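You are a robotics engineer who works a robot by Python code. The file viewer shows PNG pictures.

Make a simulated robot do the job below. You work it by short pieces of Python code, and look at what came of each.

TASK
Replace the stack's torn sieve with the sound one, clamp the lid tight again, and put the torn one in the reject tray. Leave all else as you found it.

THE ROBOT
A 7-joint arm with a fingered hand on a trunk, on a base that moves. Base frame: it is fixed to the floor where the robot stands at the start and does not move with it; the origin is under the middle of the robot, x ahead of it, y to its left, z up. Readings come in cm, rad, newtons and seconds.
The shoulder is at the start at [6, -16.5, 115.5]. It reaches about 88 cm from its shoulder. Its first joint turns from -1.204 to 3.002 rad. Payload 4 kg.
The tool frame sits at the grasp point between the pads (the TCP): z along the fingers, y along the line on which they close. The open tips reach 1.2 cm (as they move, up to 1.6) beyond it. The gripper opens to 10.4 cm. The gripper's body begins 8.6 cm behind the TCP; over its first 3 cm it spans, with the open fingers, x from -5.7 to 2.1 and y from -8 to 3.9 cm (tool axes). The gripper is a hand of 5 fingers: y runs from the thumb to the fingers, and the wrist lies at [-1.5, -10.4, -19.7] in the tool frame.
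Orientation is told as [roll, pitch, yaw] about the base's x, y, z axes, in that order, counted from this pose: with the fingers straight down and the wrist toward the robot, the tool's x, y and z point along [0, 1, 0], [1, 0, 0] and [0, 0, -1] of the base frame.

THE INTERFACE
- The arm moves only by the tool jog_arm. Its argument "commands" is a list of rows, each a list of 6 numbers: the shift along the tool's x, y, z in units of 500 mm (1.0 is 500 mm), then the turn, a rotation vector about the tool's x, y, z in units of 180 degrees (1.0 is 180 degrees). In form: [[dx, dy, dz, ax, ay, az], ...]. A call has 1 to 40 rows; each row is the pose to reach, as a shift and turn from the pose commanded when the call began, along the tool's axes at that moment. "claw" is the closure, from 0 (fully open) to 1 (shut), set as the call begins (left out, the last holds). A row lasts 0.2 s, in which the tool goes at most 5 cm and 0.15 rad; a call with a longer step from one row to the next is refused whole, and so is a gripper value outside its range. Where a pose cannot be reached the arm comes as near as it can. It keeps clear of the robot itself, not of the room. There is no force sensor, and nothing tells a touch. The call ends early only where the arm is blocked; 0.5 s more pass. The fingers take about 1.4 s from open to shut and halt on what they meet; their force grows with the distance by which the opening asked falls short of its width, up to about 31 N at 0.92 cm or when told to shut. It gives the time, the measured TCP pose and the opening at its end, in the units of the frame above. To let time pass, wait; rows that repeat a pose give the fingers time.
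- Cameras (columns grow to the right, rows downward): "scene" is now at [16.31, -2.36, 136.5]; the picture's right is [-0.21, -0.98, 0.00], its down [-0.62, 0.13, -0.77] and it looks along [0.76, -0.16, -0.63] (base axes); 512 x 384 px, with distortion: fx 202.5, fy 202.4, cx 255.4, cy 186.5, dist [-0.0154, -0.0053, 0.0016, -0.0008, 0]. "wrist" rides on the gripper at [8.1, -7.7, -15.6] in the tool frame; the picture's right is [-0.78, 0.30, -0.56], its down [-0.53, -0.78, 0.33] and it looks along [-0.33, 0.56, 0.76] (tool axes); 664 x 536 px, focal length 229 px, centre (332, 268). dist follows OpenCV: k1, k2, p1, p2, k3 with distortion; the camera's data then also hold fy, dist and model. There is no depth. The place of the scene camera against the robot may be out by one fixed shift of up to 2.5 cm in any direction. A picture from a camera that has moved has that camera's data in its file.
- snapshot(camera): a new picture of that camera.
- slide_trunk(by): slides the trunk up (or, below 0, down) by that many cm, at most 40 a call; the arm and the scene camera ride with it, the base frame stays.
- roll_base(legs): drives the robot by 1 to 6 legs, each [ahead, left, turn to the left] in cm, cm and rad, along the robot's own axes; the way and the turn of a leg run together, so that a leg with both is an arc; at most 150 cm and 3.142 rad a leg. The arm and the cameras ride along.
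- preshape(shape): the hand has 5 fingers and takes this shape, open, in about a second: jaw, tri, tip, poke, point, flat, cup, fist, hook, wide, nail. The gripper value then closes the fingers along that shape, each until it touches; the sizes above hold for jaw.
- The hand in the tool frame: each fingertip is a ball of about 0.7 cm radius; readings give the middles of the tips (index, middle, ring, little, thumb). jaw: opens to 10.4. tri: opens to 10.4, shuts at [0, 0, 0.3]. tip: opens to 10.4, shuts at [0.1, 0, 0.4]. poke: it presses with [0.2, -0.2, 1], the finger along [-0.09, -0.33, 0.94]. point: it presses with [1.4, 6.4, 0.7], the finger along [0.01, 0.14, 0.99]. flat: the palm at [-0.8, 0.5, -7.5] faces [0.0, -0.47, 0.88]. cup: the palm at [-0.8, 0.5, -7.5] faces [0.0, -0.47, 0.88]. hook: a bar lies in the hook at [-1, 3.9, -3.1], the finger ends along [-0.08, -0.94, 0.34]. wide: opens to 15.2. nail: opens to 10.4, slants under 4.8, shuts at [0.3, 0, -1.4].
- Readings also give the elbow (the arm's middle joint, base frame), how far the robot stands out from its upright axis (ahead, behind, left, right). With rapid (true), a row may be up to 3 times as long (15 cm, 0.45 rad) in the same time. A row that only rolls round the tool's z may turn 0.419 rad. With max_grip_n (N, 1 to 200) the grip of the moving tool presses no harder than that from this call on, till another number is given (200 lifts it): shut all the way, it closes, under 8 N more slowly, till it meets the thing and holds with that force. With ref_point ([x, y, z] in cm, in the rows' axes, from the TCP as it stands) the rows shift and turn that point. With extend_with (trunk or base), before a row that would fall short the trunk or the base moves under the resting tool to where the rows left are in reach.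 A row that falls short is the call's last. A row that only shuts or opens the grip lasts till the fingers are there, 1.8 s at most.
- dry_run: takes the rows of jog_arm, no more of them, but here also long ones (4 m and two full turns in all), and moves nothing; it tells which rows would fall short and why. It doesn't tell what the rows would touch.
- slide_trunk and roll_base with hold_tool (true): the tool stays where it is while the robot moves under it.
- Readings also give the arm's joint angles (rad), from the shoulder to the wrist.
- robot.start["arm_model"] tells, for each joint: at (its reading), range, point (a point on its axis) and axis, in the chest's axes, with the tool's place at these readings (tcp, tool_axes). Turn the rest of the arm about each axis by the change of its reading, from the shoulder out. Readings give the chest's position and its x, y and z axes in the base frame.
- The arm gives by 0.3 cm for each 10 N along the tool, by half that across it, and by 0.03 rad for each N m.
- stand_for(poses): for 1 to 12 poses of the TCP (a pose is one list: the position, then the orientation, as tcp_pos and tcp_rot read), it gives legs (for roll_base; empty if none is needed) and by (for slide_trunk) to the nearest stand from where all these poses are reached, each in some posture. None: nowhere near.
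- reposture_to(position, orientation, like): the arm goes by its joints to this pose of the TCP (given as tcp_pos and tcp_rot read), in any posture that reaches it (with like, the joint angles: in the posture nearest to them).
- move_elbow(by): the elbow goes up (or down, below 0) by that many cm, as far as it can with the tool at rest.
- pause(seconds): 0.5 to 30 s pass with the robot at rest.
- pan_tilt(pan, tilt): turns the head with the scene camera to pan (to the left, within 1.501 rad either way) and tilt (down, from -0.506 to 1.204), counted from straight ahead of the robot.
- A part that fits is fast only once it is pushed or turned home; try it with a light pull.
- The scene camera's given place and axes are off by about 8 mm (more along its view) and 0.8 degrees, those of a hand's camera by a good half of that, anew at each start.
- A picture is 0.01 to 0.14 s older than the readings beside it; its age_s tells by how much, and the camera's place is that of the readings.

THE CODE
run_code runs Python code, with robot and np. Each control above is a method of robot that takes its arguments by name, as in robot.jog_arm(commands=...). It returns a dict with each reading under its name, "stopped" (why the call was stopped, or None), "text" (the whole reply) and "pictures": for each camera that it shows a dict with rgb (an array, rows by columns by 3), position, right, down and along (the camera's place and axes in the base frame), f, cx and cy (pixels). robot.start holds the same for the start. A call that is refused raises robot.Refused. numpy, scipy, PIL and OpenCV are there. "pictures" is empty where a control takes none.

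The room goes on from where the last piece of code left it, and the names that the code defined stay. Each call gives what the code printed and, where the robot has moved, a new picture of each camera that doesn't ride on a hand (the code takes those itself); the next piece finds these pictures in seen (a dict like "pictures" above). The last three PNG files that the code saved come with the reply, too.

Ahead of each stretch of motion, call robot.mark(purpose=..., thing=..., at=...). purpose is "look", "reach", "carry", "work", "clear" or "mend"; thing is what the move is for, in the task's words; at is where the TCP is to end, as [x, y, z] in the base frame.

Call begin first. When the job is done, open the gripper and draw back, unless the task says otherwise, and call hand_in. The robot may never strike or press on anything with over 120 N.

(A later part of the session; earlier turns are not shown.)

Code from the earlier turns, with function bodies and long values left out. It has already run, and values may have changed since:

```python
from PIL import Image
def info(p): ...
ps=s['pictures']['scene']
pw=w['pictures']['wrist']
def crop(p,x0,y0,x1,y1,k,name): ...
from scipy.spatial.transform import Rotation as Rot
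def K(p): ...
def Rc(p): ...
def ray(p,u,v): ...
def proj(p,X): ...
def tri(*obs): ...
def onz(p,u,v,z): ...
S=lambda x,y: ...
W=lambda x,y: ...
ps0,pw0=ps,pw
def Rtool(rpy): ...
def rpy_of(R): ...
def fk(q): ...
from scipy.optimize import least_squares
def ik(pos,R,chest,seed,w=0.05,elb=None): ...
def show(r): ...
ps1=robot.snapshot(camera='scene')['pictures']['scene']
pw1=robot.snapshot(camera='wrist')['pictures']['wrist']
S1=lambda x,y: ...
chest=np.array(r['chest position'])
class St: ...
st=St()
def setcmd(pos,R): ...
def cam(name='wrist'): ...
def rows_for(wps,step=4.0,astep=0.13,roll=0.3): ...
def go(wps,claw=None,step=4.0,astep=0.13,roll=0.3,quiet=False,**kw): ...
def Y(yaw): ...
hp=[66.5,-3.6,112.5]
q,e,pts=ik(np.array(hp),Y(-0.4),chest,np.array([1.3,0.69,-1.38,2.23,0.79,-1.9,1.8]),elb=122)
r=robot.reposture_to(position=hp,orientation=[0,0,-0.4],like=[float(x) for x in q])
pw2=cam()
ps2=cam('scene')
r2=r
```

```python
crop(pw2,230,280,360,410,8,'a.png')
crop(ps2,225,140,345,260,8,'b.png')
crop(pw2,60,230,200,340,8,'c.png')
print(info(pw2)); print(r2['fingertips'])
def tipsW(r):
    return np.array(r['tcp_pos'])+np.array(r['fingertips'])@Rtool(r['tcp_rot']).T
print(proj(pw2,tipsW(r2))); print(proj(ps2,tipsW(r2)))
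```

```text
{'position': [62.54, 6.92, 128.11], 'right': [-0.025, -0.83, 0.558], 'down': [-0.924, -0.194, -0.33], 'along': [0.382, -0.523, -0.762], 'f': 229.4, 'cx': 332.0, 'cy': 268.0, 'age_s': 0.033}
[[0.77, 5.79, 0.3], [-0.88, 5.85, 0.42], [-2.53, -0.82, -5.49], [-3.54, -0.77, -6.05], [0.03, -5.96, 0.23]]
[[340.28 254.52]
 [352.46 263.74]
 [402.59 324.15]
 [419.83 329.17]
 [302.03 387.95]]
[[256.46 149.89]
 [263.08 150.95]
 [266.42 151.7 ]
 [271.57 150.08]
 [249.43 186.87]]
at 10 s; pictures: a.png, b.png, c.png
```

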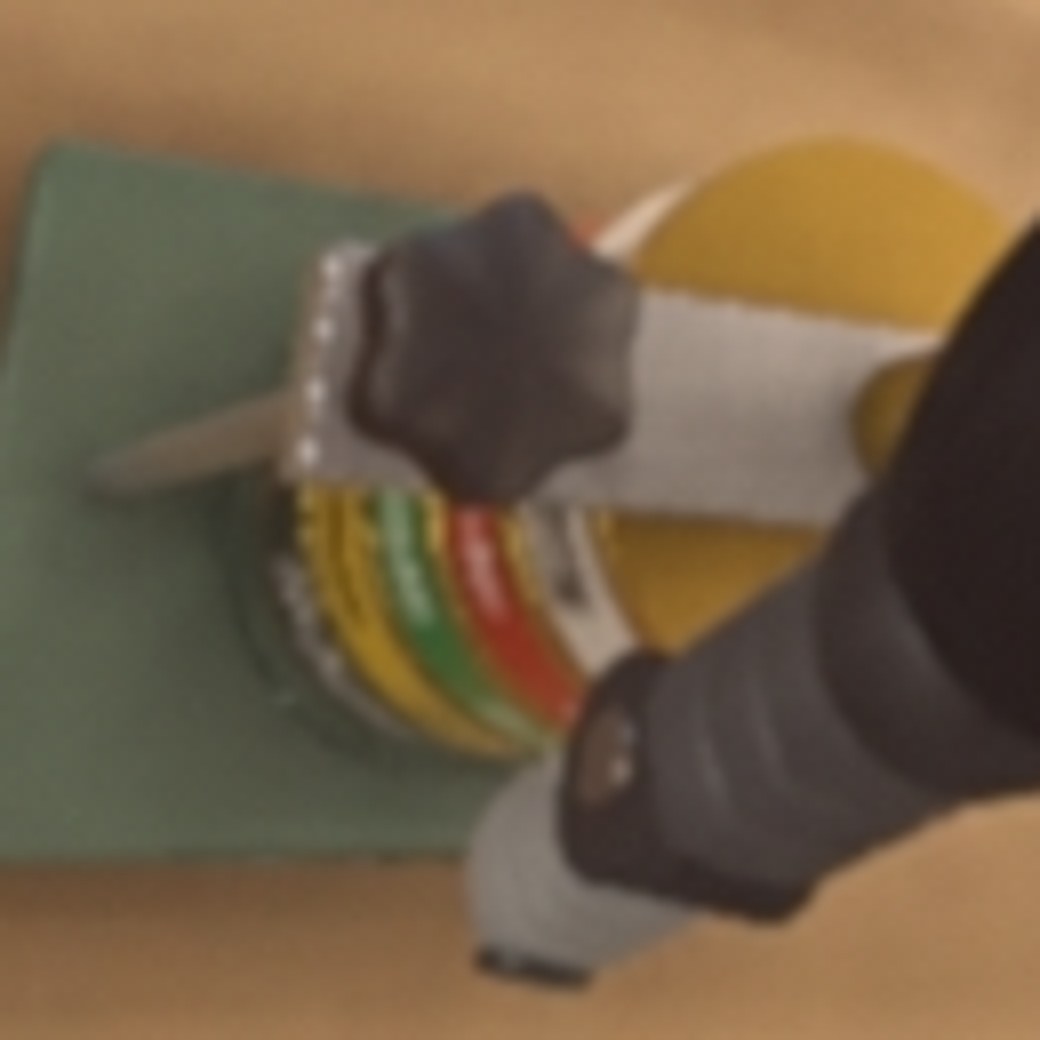

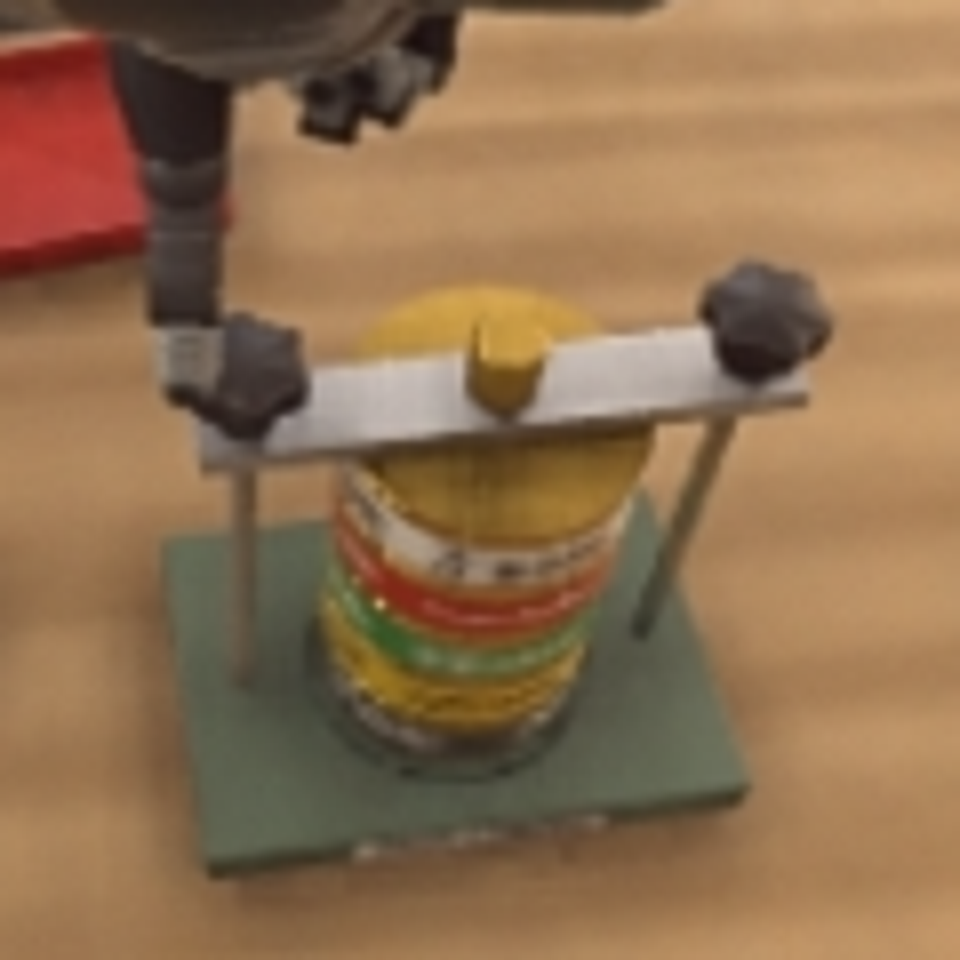

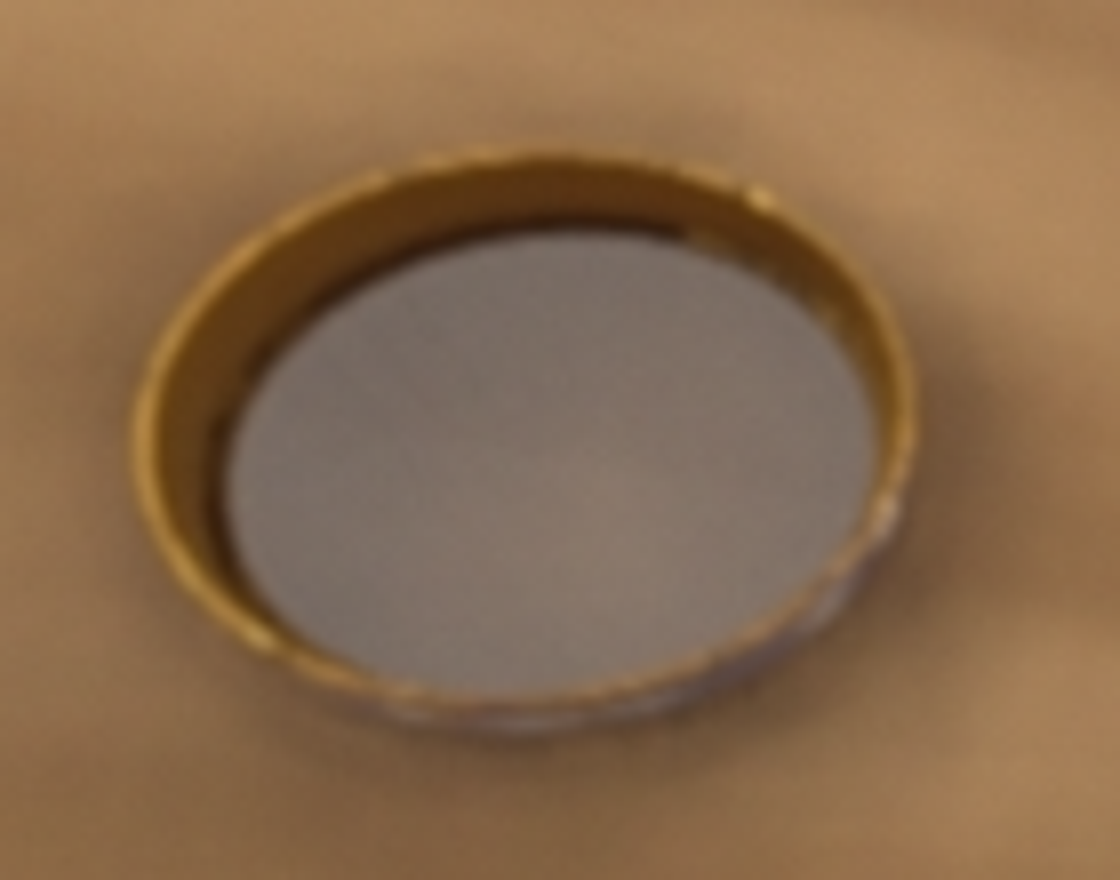

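```python
crop(pw2,190,130,300,235,9,'a.png')
crop(pw2,205,285,305,400,9,'b.png')
crop(ps1,195,130,335,260,8,'c.png')
```

```text
at 10 s; pictures: a.png, b.png, c.png
```

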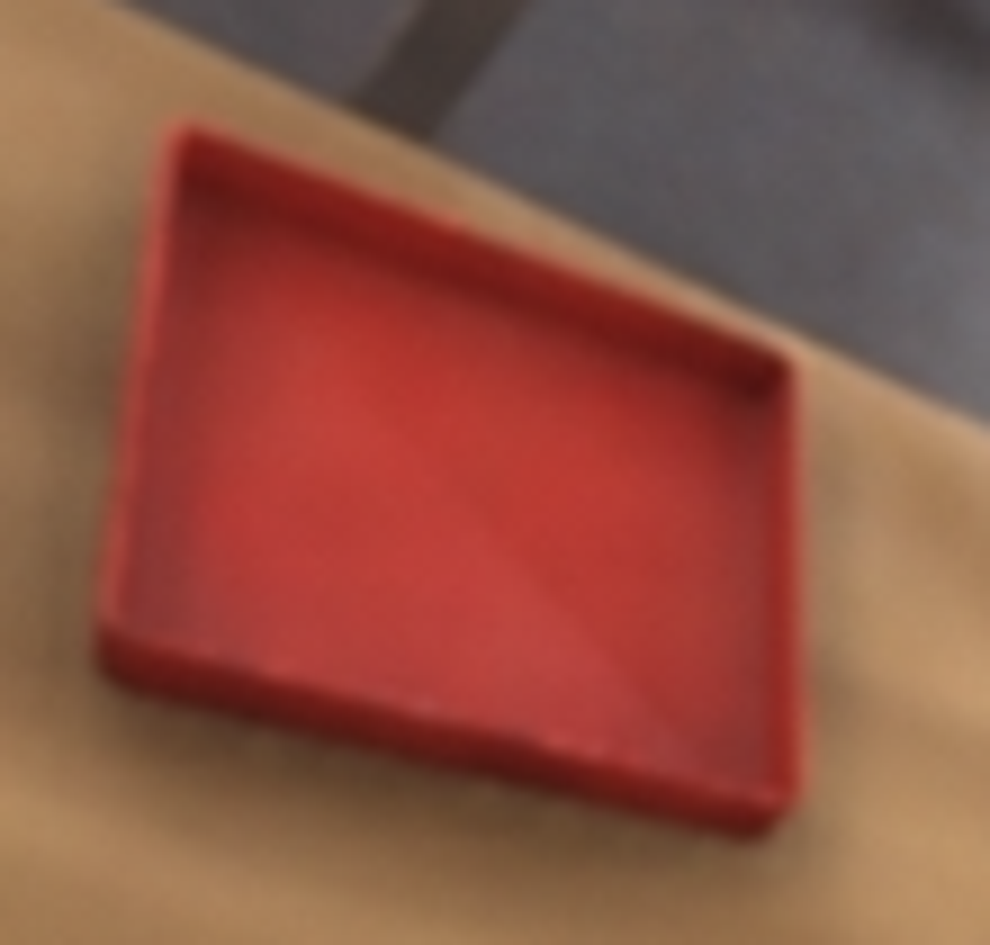

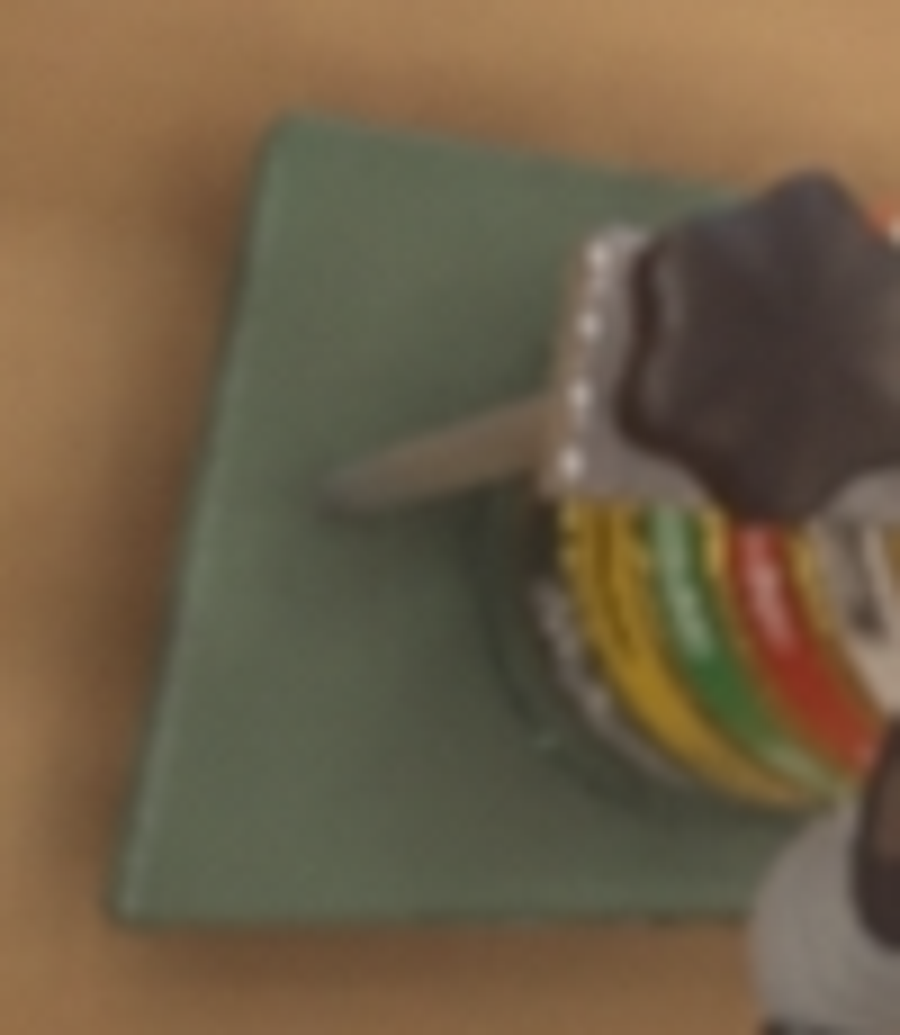

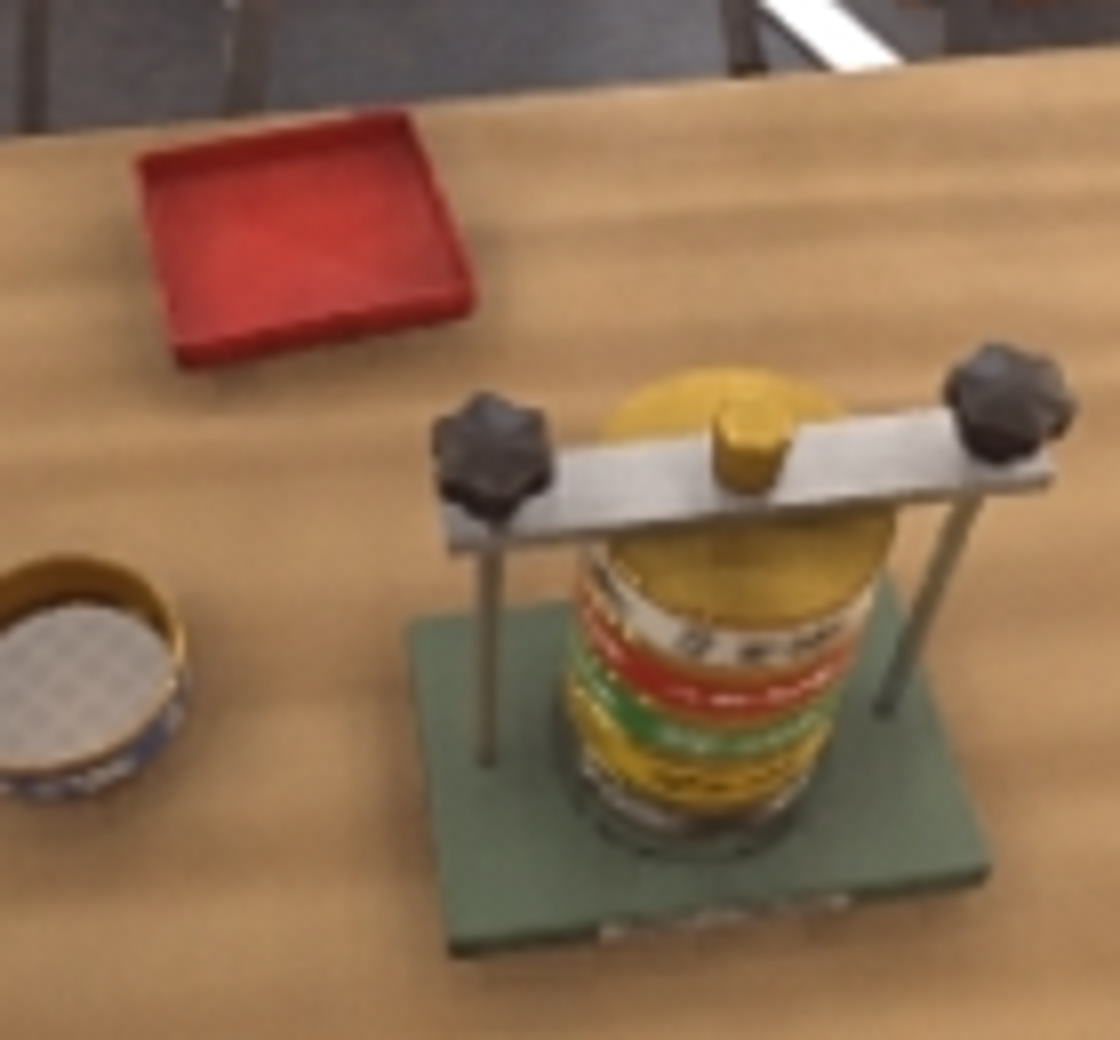

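```python
def C(p,x0,y0,k): return lambda x,y:(p,x0+x/k-.5,y0+y/k-.5)
OBS={}
def add(n,*o): OBS.setdefault(n,[]).extend(o)
a=C(pw2,230,280,8);b=C(pw2,205,285,9);t=C(pw2,190,130,9);c=C(ps1,195,130,8);f2=C(pw2,0,0,1.6);f1=C(pw1,0,0,1.6);f0=C(pw0,0,0,1.5)
add('Lk',a(504,352),c(492,447),S(500,178),W(752,340))
add('Rk',c(1012,390),S(842,156),W(955,592))
add('brass',c(755,418),S(680,170),W(860,476))
add('bBL',b(278,112),c(408,622),S(487,412),W(367,460),f1(581,461))
add('bFL',b(118,922),c(449,942),S(493,603))
add('bFR',c(992,868),S(890,557))
add('pL',b(352,490),c(487,760),S(531,488))
add('pR',c(883,712),S(822,461))
add('tBL',t(178,118),c(135,157),W(342,82),f1(582,317))
add('tBR',t(797,355),c(408,110),W(487,218),S(528,131))
add('tFL',t(98,625),c(175,348),S(345,262),W(305,205))
add('tFR',t(800,805),c(476,292),W(470,338))
add('barFL',b(562,497),c(448,540))
add('tabBL',f2(206,151),f0(535,154),S1(314,198),f1(532,263))
add('tabFL',(ps0,275/2.2-.5,601/2.2-.5),f0(411,306),S1(237,786),f1(368,498))
tw=tipsW(r2)
KNOWN=[(tw[4],a(550,880),2.0),(tw[4],C(ps2,225,140,8)(190,365),1.0),(tw[0],f2(543,404),2.0)]
CAL={'w':np.zeros(6),'s':np.zeros(9)}
def fix(p,cal=None):
    cal=cal or CAL
    R=Rc(p); u,s_,vt=np.linalg.svd(R); R=u@vt
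    if 'dist' in p: x=cal['s']; pos=np.array(p['position'])+R@x[:3]+x[6:9]
    else: x=cal['w']; pos=np.array(p['position'])+R@x[:3]
    R2=R@Rot.from_rotvec(x[3:6]).as_matrix()
    q=dict(p);q['position']=pos;q['right'],q['down'],q['along']=R2.T
    return q
def bundle(verbose=True):
    names=list(OBS); X0=np.array([tri(*OBS[n])[0] for n in names])
    pics={}
    for n in names:
        for o in OBS[n]: pics[id(o[0])]=o[0]
    for _,o,_ in KNOWN: pics[id(o[0])]=o[0]
    ids=list(pics)
    def f(x,detail=False):
        cal={'w':x[:6],'s':x[6:15]}; X=x[15:15+3*len(names)].reshape(-1,3); E=x[15+3*len(names):].reshape(-1,6)
        F={}
        for i,k in enumerate(ids):
            q=fix(pics[k],cal); q['position']=q['position']+E[i,:3]; R=Rot.from_rotvec(E[i,3:]).as_matrix()@Rc(q); q['right'],q['down'],q['along']=R.T; F[k]=q
        res=[];D={}
        for n,P in zip(names,X):
            for p,u,v in OBS[n]:
                e=(proj(F[id(p)],P)[0]-[u,v]); res.append(e/0.6); D.setdefault(n,[]).append(np.round(e,1).tolist())
        for P,(p,u,v),sg in KNOWN:
            e=(proj(F[id(p)],P)[0]-[u,v]);res.append(e/sg); D.setdefault('known',[]).append(np.round(e,1).tolist())
        res+= [x[:3]/0.3,x[3:6]/0.006,x[6:9]/0.6,x[9:12]/0.01,x[12:15]/1.2]
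        for i,k in enumerate(ids):
            sc='dist' in pics[k]
            res+=[E[i,:3]/(0.2 if sc else 0.06),E[i,3:]/(0.003 if sc else 0.002)]
        return D if detail else np.concatenate(res)
    x0=np.concatenate([CAL['w'],CAL['s'],X0.ravel(),np.zeros(6*len(ids))])
    s=least_squares(f,x0,loss='soft_l1',f_scale=2,x_scale='jac',max_nfev=30)
    CAL['w']=s.x[:6];CAL['s']=s.x[6:15]; X=s.x[15:15+3*len(names)].reshape(-1,3)
    cov=np.linalg.inv(s.jac.T@s.jac); sd=np.sqrt(np.diag(cov)); D=f(s.x,True)
    print('w',CAL['w'][:3],np.degrees(CAL['w'][3:]),'sd',sd[:3],'s',CAL['s'][:3],np.degrees(CAL['s'][3:6]),CAL['s'][6:])
    PT={}
    for i,n in enumerate(names):
        PT[n]=X[i]
        if verbose: print(n,X[i],sd[15+3*i:18+3*i],D[n])
    print(D.get('known'))
    return PT
PT=bundle()
for l in [(520,200),(630,295),(625,425),(490,490),(375,410),(385,290)]:
    d=onz(fix(pw2),*a(*l)[1:],PT['Lk'][2]-0.2)-PT['Lk']; print(d,np.hypot(*d[:2]),np.degrees(np.arctan2(d[1],d[0])))
```

```text
w [0.16 0.05 0.17] [-0.02  0.07 -0.16] sd [0.13 0.16 0.23] s [-0.    0.02  0.25] [ 0.25  0.32 -0.59] [ 0.36 -0.06 -1.24]
Lk [ 66.5   -3.77 105.19] [0.13 0.16 0.27] [[-0.0, -0.1], [-0.1, -0.2], [-0.5, 0.1], [0.2, 0.5]]
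Rk [ 65.83 -20.72 104.91] [0.33 0.31 0.33] [[-0.7, 0.1], [1.0, 0.2], [0.2, -0.2]]
brass [ 66.16 -12.36 104.97] [0.3  0.23 0.31] [[0.3, 0.1], [-0.2, -0.2], [-0.1, -0.0]]
bBL [74.14 -1.83 83.99] [0.24 0.21 0.35] [[0.2, 0.2], [-0.0, 0.0], [-0.1, -0.1], [-0.4, -0.1], [0.1, -0.3]]
bFL [59.39 -1.06 83.75] [0.19 0.19 0.39] [[-0.1, -0.1], [0.3, 0.4], [-0.0, -0.4]]
bFR [ 58.44 -22.95  83.47] [0.5  0.42 0.85] [[-0.2, 0.1], [0.2, -0.1]]
pL [66.75 -4.   84.31] [0.21 0.21 0.42] [[-0.4, 0.1], [0.3, -0.3], [0.4, -0.1]]
pR [ 65.83 -21.    84.05] [0.62 0.42 0.89] [[0.2, -0.1], [-0.2, 0.1]]
tBL [107.48   8.01  83.91] [0.57 0.28 0.5 ] [[0.0, 0.2], [0.1, -0.0], [-0.3, -0.2], [0.3, -0.2]]
tBR [108.24  -7.55  84.36] [0.65 0.32 0.55] [[0.2, -0.0], [-0.1, -0.1], [-0.0, 0.3], [-0.5, 0.1]]
tFL [93.37  7.12 82.92] [0.4  0.25 0.46] [[0.3, 0.1], [-0.2, 0.2], [0.3, 0.5], [-0.1, -1.1]]
tFR [94.01 -8.74 83.74] [0.47 0.3  0.52] [[-0.4, -0.1], [-0.1, -0.5], [0.4, 0.8]]
barFL [ 65.01  -2.05 102.57] [0.14 0.19 0.4 ] [[0.1, -0.0], [-0.2, 0.1]]
tabBL [113.25  23.32  81.64] [0.58 0.32 0.49] [[-0.2, -0.1], [0.0, 0.2], [0.3, -0.2], [-0.0, 0.1]]
tabFL [51.52 26.5  81.34] [0.25 0.22 0.39] [[-0.1, 0.0], [-0.4, -0.1], [0.1, -0.1], [0.4, 0.2]]
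[[0.6, -1.2], [-0.0, 0.0], [-0.3, 1.7]]
[ 2.12 -0.26 -0.2 ] 2.1379799467704226 -6.947185852023929
[ 0.96 -2.01 -0.2 ] 2.2280063950937268 -64.52797170479799
[-0.83 -1.97 -0.2 ] 2.1343733278966823 -112.79132038497269
[-1.74  0.   -0.2 ] 1.7392240818628302 179.99066795153368
[-0.81  1.63 -0.2 ] 1.8241107884326295 116.39190708928614
[ 0.71  1.61 -0.2 ] 1.760506860102263 66.05068714400655
at 10 s; pictures: none, as the robot has not moved
```

```python
robot.mark(purpose='reach',thing='left clamp knob',at=[66.5,-3.8,104.6])
r=go([([66.5,-3.8,107.2],Y(-0.52),1.5)],claw=0.42); r3=r
pw3=cam(); ps3=cam('scene'); print(r['fingertips'])
from PIL import ImageDraw
def overlay(p,box,k,name,pts=(),circles=(),lines=()):
    x0,y0,x1,y1=box
    im=Image.fromarray(p['rgb']).crop(box).resize((int((x1-x0)*k),int((y1-y0)*k)),Image.BICUBIC); d=ImageDraw.Draw(im); F=fix(p)
    T=lambda X:(proj(F,X)+.5-[x0,y0])*k
    for P in pts:
        u,v=T(P)[0]; d.line([u-6,v,u+6,v],fill=(0,255,255)); d.line([u,v-6,u,v+6],fill=(0,255,255))
    for c_,rad in circles:
        th=np.linspace(0,2*np.pi,49); U=T(np.array(c_)+rad*np.c_[np.cos(th),np.sin(th),0*th])
        for u,v in U: d.ellipse([u-1.2,v-1.2,u+1.2,v+1.2],fill=(255,0,255))
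    for A,B in lines:
        U=T(np.linspace(A,B,12)); d.line([tuple(x) for x in U],fill=(0,255,0))
    im.save(name)
overlay(pw3,(255,250,385,380),8,'a.png',pts=list(tipsW(r))+[PT['Lk']],circles=[(PT['Lk'],2.0)])
overlay(ps3,(225,140,345,260),8,'b.png',pts=list(tipsW(r))+[PT['Lk'],PT['Rk']])
```

```text
t 11.0 tcp [66.43, -3.82, 107.17] [0.002, 0.002, -0.522] err [-0.07 -0.02 -0.03] w 5.78 q [1.655, 0.686, -1.669, 2.236, 1.019, -1.799, 2.021] elb [53.45, -31.26, 129.31]
[[0.96, 3.69, 0.48], [-0.89, 3.58, 0.36], [-2.5, -0.6, -5.57], [-3.68, -0.74, -6.12], [-0.02, -3.6, 0.25]]
at 11 s; pictures: scene, a.png, b.png
```

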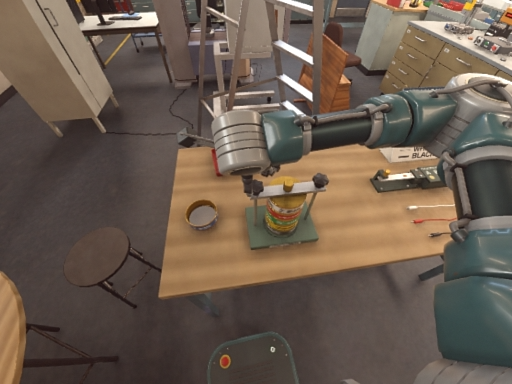

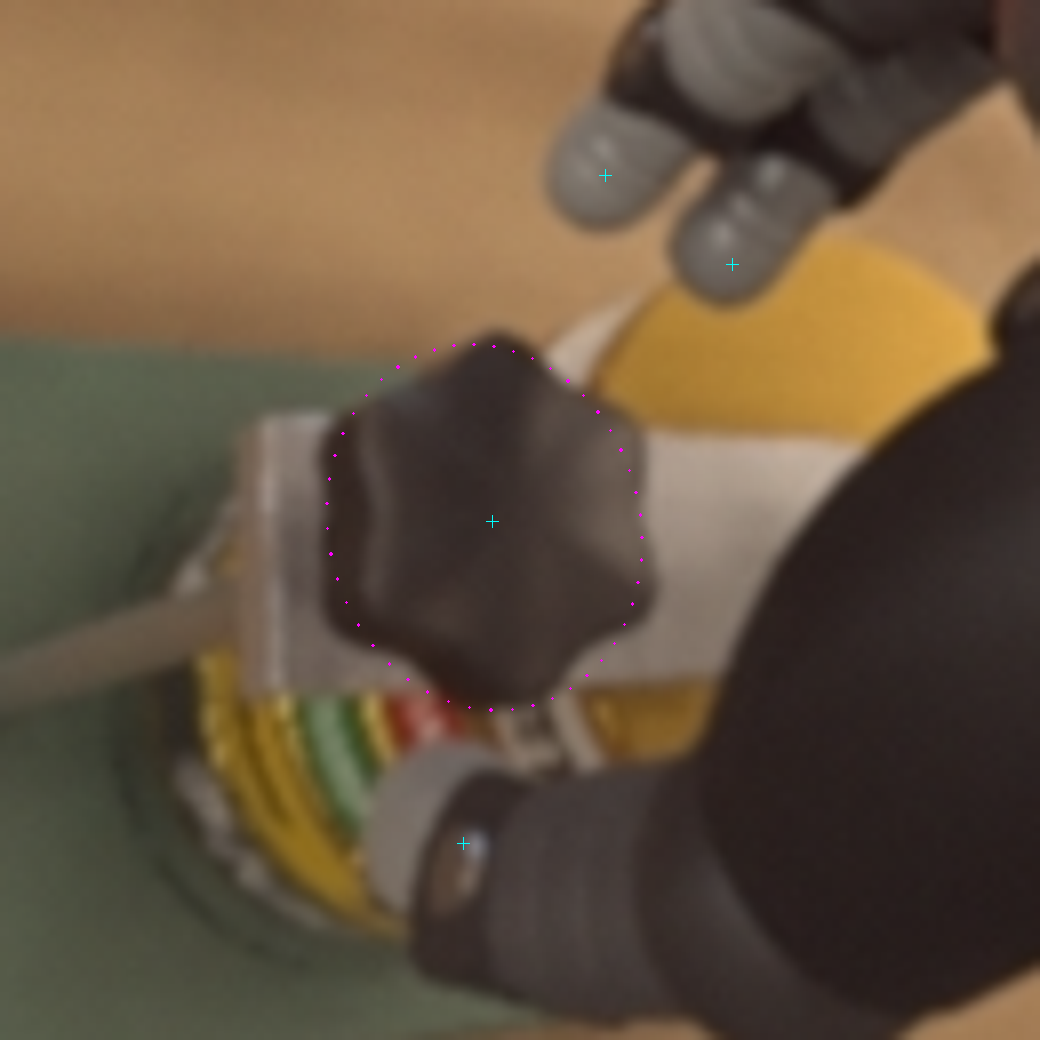

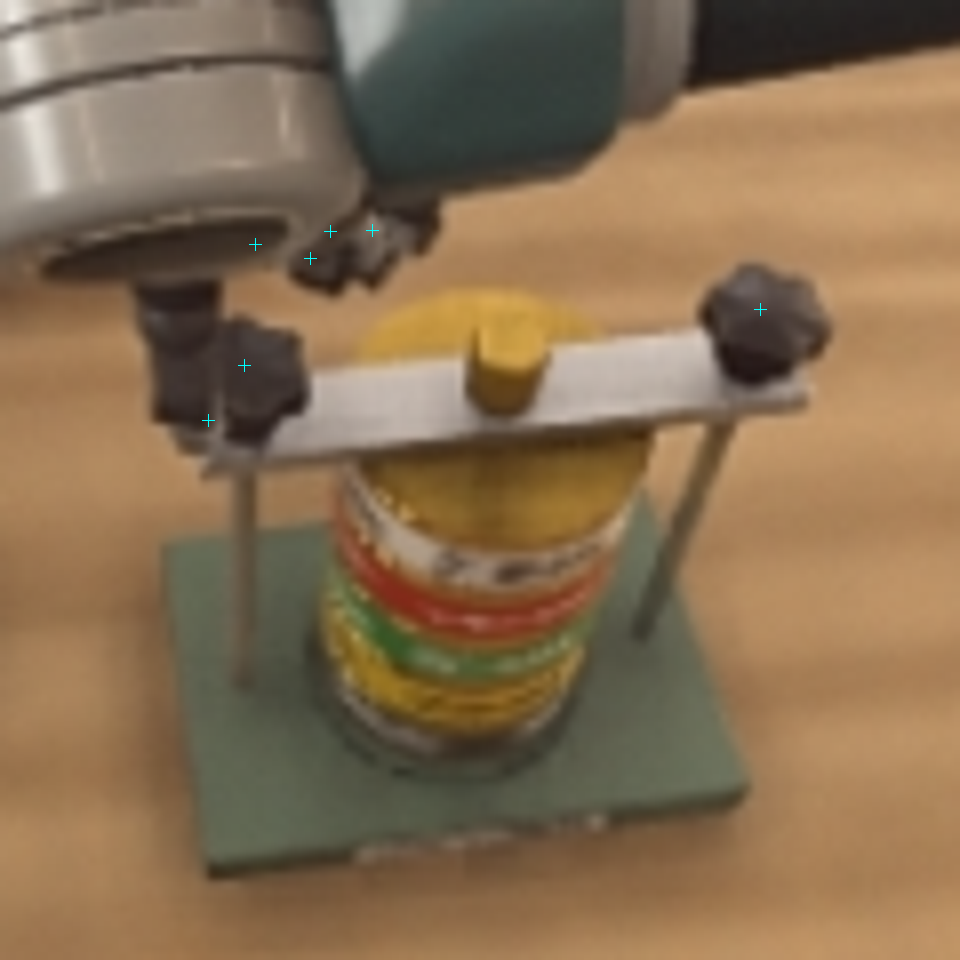

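```python
a3=C(pw3,255,250,8); tw=tipsW(r3)
add('Lk',a3(510,520)); add('barFL',a3(272,692)); add('barBL',a3(266,414),b(597,228))
KNOWN+=[(tw[0],a3(606,172),1.3),(tw[1],a3(728,247),1.3),(tw[4],a3(452,830),1.8)]
PT=bundle()
```

```text
w [0.17 0.12 0.13] [-0.07  0.19 -0.18] sd [0.1  0.12 0.2 ] s [0.   0.01 0.24] [ 0.25  0.41 -0.63] [ 0.3  -0.05 -1.16]
Lk [ 66.39  -3.87 105.32] [0.09 0.14 0.22] [[0.4, 0.1], [-0.1, -0.2], [-0.5, 0.1], [0.3, 0.4], [-0.4, -0.1]]
Rk [ 65.72 -20.81 105.06] [0.31 0.3  0.3 ] [[-0.7, 0.2], [1.0, 0.2], [0.2, -0.2]]
brass [ 66.06 -12.45 105.1 ] [0.28 0.22 0.28] [[0.3, 0.1], [-0.2, -0.2], [-0.1, -0.0]]
bBL [74.03 -1.97 84.11] [0.21 0.19 0.32] [[0.3, 0.3], [-0.0, 0.0], [-0.1, -0.1], [-0.4, -0.1], [0.1, -0.3]]
bFL [59.31 -1.19 83.84] [0.16 0.17 0.37] [[-0.1, -0.1], [0.3, 0.4], [0.0, -0.3]]
bFR [ 58.33 -23.07  83.62] [0.49 0.41 0.83] [[-0.2, 0.1], [0.2, -0.1]]
pL [66.67 -4.14 84.41] [0.18 0.19 0.4 ] [[-0.4, 0.1], [0.2, -0.3], [0.4, -0.1]]
pR [ 65.72 -21.13  84.19] [0.61 0.41 0.88] [[0.2, -0.1], [-0.2, 0.1]]
tBL [107.29   7.83  84.05] [0.54 0.25 0.47] [[0.0, 0.1], [0.1, 0.0], [-0.3, -0.2], [0.3, -0.1]]
tBR [108.05  -7.7   84.53] [0.62 0.31 0.52] [[0.2, -0.0], [-0.1, -0.1], [-0.0, 0.3], [-0.5, 0.1]]
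tFL [93.23  6.95 83.04] [0.38 0.22 0.43] [[0.3, 0.1], [-0.2, 0.2], [0.3, 0.5], [-0.1, -1.1]]
tFR [93.85 -8.88 83.9 ] [0.44 0.29 0.49] [[-0.4, -0.1], [-0.1, -0.5], [0.4, 0.8]]
barFL [ 64.95  -2.15 102.64] [0.09 0.17 0.35] [[0.3, -0.2], [-0.2, 0.1], [-0.1, 0.2]]
tabBL [113.09  23.09  81.73] [0.55 0.29 0.46] [[-0.2, -0.2], [0.0, 0.3], [0.3, -0.1], [-0.0, 0.2]]
tabFL [51.45 26.36 81.41] [0.24 0.2  0.37] [[-0.1, 0.0], [-0.4, -0.2], [0.1, -0.0], [0.4, 0.2]]
barBL [ 68.11  -2.17 102.97] [0.24 0.44 1.03] [[0.0, -0.2], [-0.0, 0.2]]
[[-0.5, -2.5], [-0.2, 0.1], [-1.3, 1.0], [-0.1, -0.6], [0.4, 1.1], [1.5, 0.3]]
at 11 s; pictures: none, as the robot has not moved
```

```python
KL=np.array([66.45,-3.9,104.9])
r=go([(KL,Y(-0.52),1.2)])
r=go([(KL,None)],claw=1.0); print(r['fingertips']); r4=r
pw4=cam(); ps4=cam('scene')
overlay(pw4,(255,240,385,370),8,'a.png',pts=list(tipsW(r))+[PT['Lk']],circles=[(PT['Lk'],2.0)])
```

```text
t 11.8 tcp [66.46, -3.86, 104.93] [0.0, 0.002, -0.52] err [0.01 0.04 0.03] w 5.99 q [1.609, 0.689, -1.698, 2.238, 0.958, -1.778, 2.035] elb [53.45, -31.61, 128.06]
t 13.8 tcp [66.48, -3.85, 104.88] [0.0, 0.002, -0.522] err [ 0.03  0.05 -0.02] w 2.78 q [1.607, 0.689, -1.7, 2.236, 0.956, -1.778, 2.037] elb [53.48, -31.28, 128.1]
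[[1.0, 2.33, 0.37], [-1.05, 2.46, 0.38], [-2.5, -0.77, -6.1], [-3.56, -0.71, -6.6], [0.05, -2.24, 0.26]]
at 14 s; pictures: scene, a.png
```

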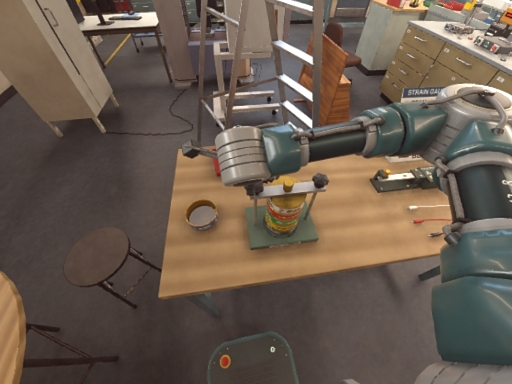

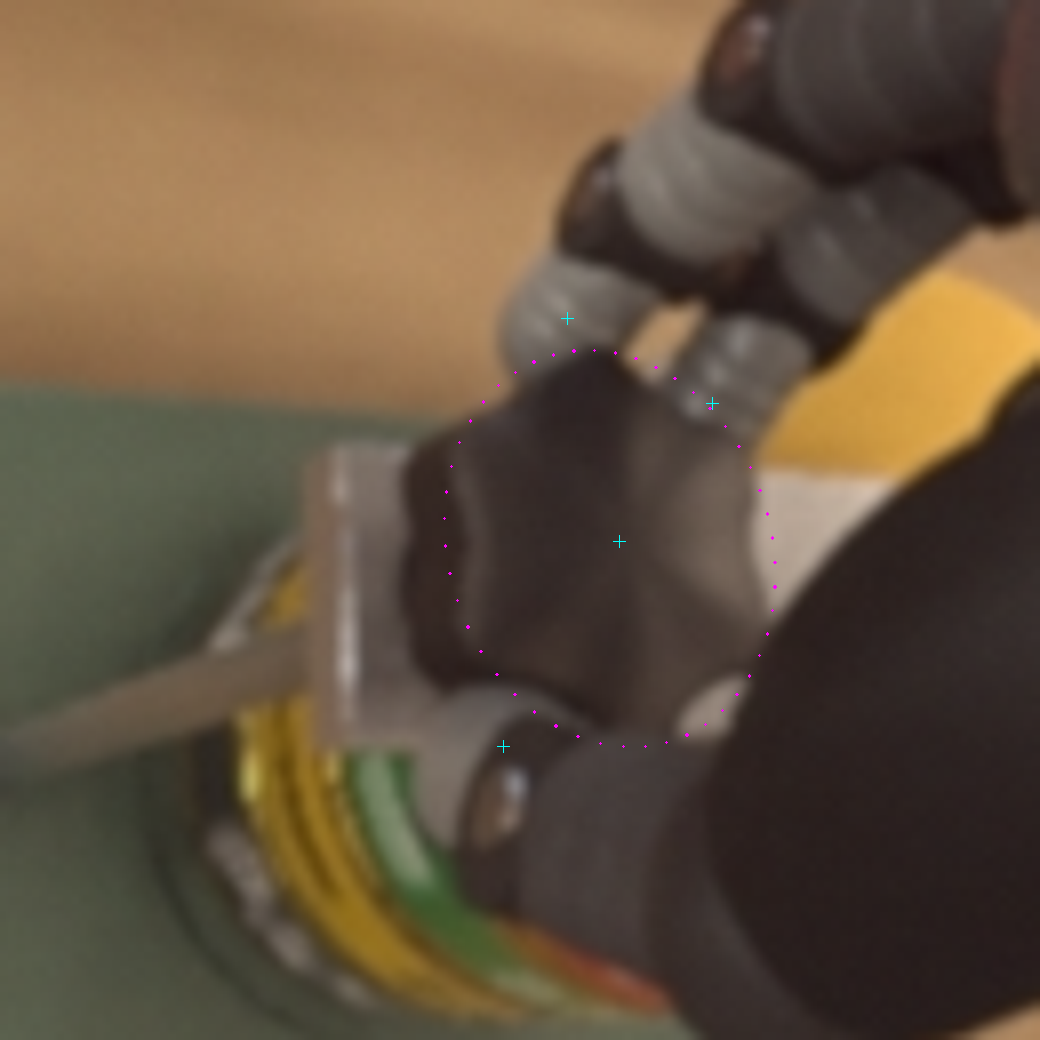

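```python
def turn_wps(p,y0,y1,dz=0.0,n=None):
    n=n or max(1,int(np.ceil(abs(y1-y0)/0.6)))
    return [(np.array(p)+[0,0,dz*i/n],Y(y0+(y1-y0)*i/n)) for i in range(1,n+1)]
rows,_,_=rows_for(turn_wps(KL,-0.52,2.62),roll=0.27)
print(len(rows)); print(robot.dry_run(commands=rows)['text'])
robot.mark(purpose='work',thing='left clamp knob',at=KL.tolist())
r=go(turn_wps(KL,-0.52,1.05),roll=0.27); print(r['fingertips']); r5=r
pw5=cam(); ps5=cam('scene')
overlay(pw5,(255,240,385,370),8,'a.png',pts=list(tipsW(r))+[PT['Lk']],circles=[(PT['Lk'],2.0)])
overlay(pw5,(0,0,664,536),1.6,'b.png',pts=list(PT.values()))
```

```text
12
every row is in reach
fingertips at the last pose, as now bent (base frame): [[64.0, -3.6, 104.5], [64.9, -1.8, 104.5], [68.3, -2.1, 111.0], [68.9, -1.1, 111.5], [68.3, -5.1, 104.6]]
t 15.4 tcp [66.26, -3.85, 104.97] [0.005, -0.008, 1.053] err [-0.19  0.05  0.07] w 2.59 q [1.7, 1.047, -1.801, 2.101, 1.574, -0.785, -0.01] elb [44.64, -40.01, 128.92]
[[0.99, 2.03, 0.44], [-0.98, 2.3, 0.38], [-2.45, -0.44, -6.51], [-3.71, -0.56, -6.95], [-0.12, -2.36, 0.19]]
at 15 s; pictures: scene, a.png, b.png
```

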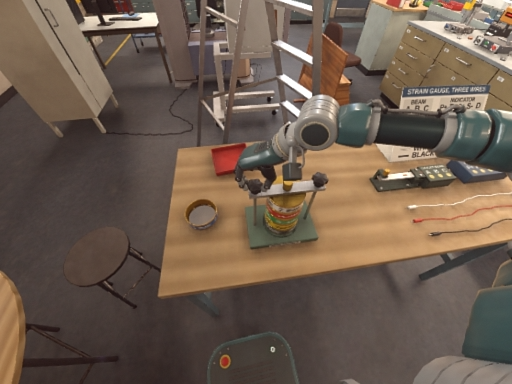

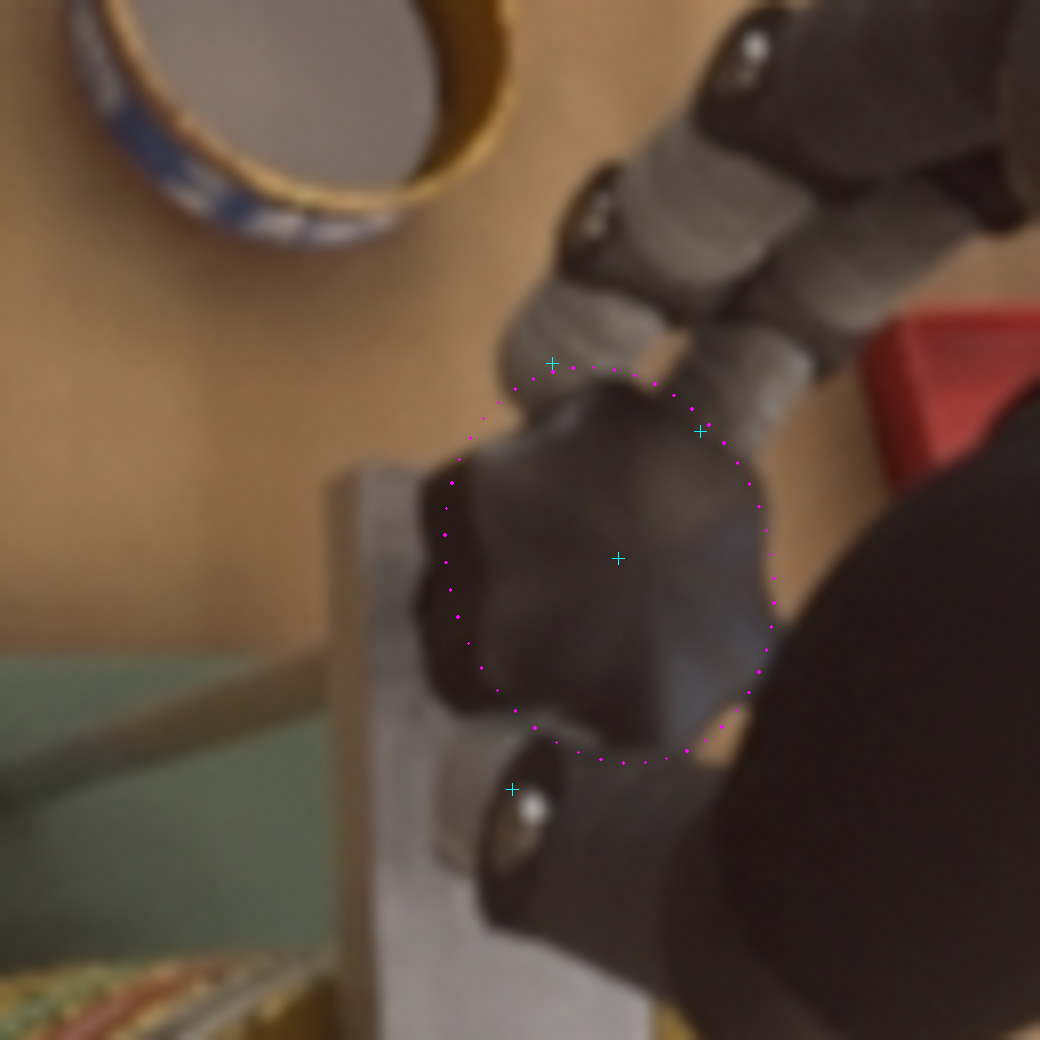

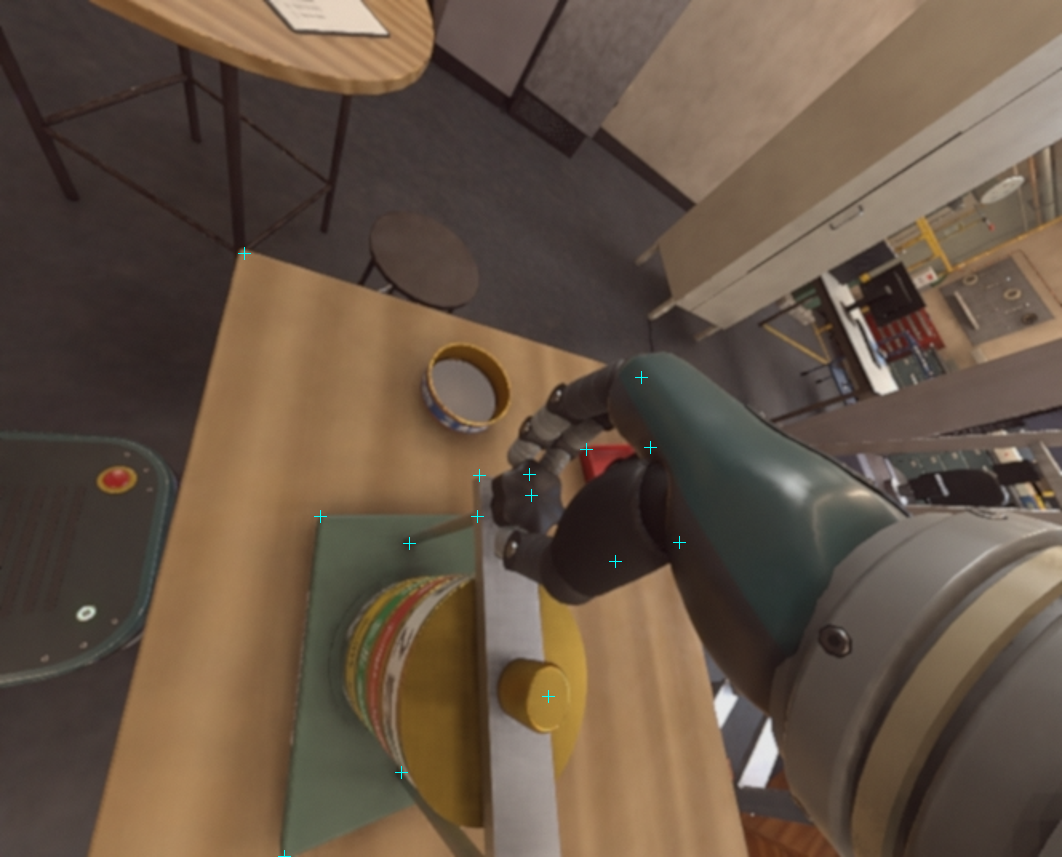

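```python
r=go(turn_wps(KL,1.05,2.62),roll=0.27); print(r['fingertips']); r6=r
pw6=cam(); ps6=cam('scene')
overlay(pw6,(255,240,385,370),8,'a.png',pts=list(tipsW(r))+[PT['Lk']],circles=[(PT['Lk'],2.0)])
overlay(pw6,(0,0,664,536),1.6,'b.png',pts=list(PT.values()))
overlay(ps6,(225,140,345,260),8,'c.png',pts=[PT['Lk'],PT['Rk']])
```

```text
t 17.1 tcp [66.41, -4.12, 104.99] [-0.003, 0.0, 2.616] err [-0.04 -0.22  0.09] w 2.53 q [1.562, 0.667, -1.628, 1.543, 2.199, -1.621, -1.745] elb [54.05, -30.86, 126.81]
[[1.03, 2.15, 0.43], [-1.04, 2.17, 0.41], [-2.45, -0.44, -6.51], [-3.71, -0.56, -6.95], [0.27, -2.44, 0.29]]
at 17 s; pictures: scene, a.png, b.png, c.png
```

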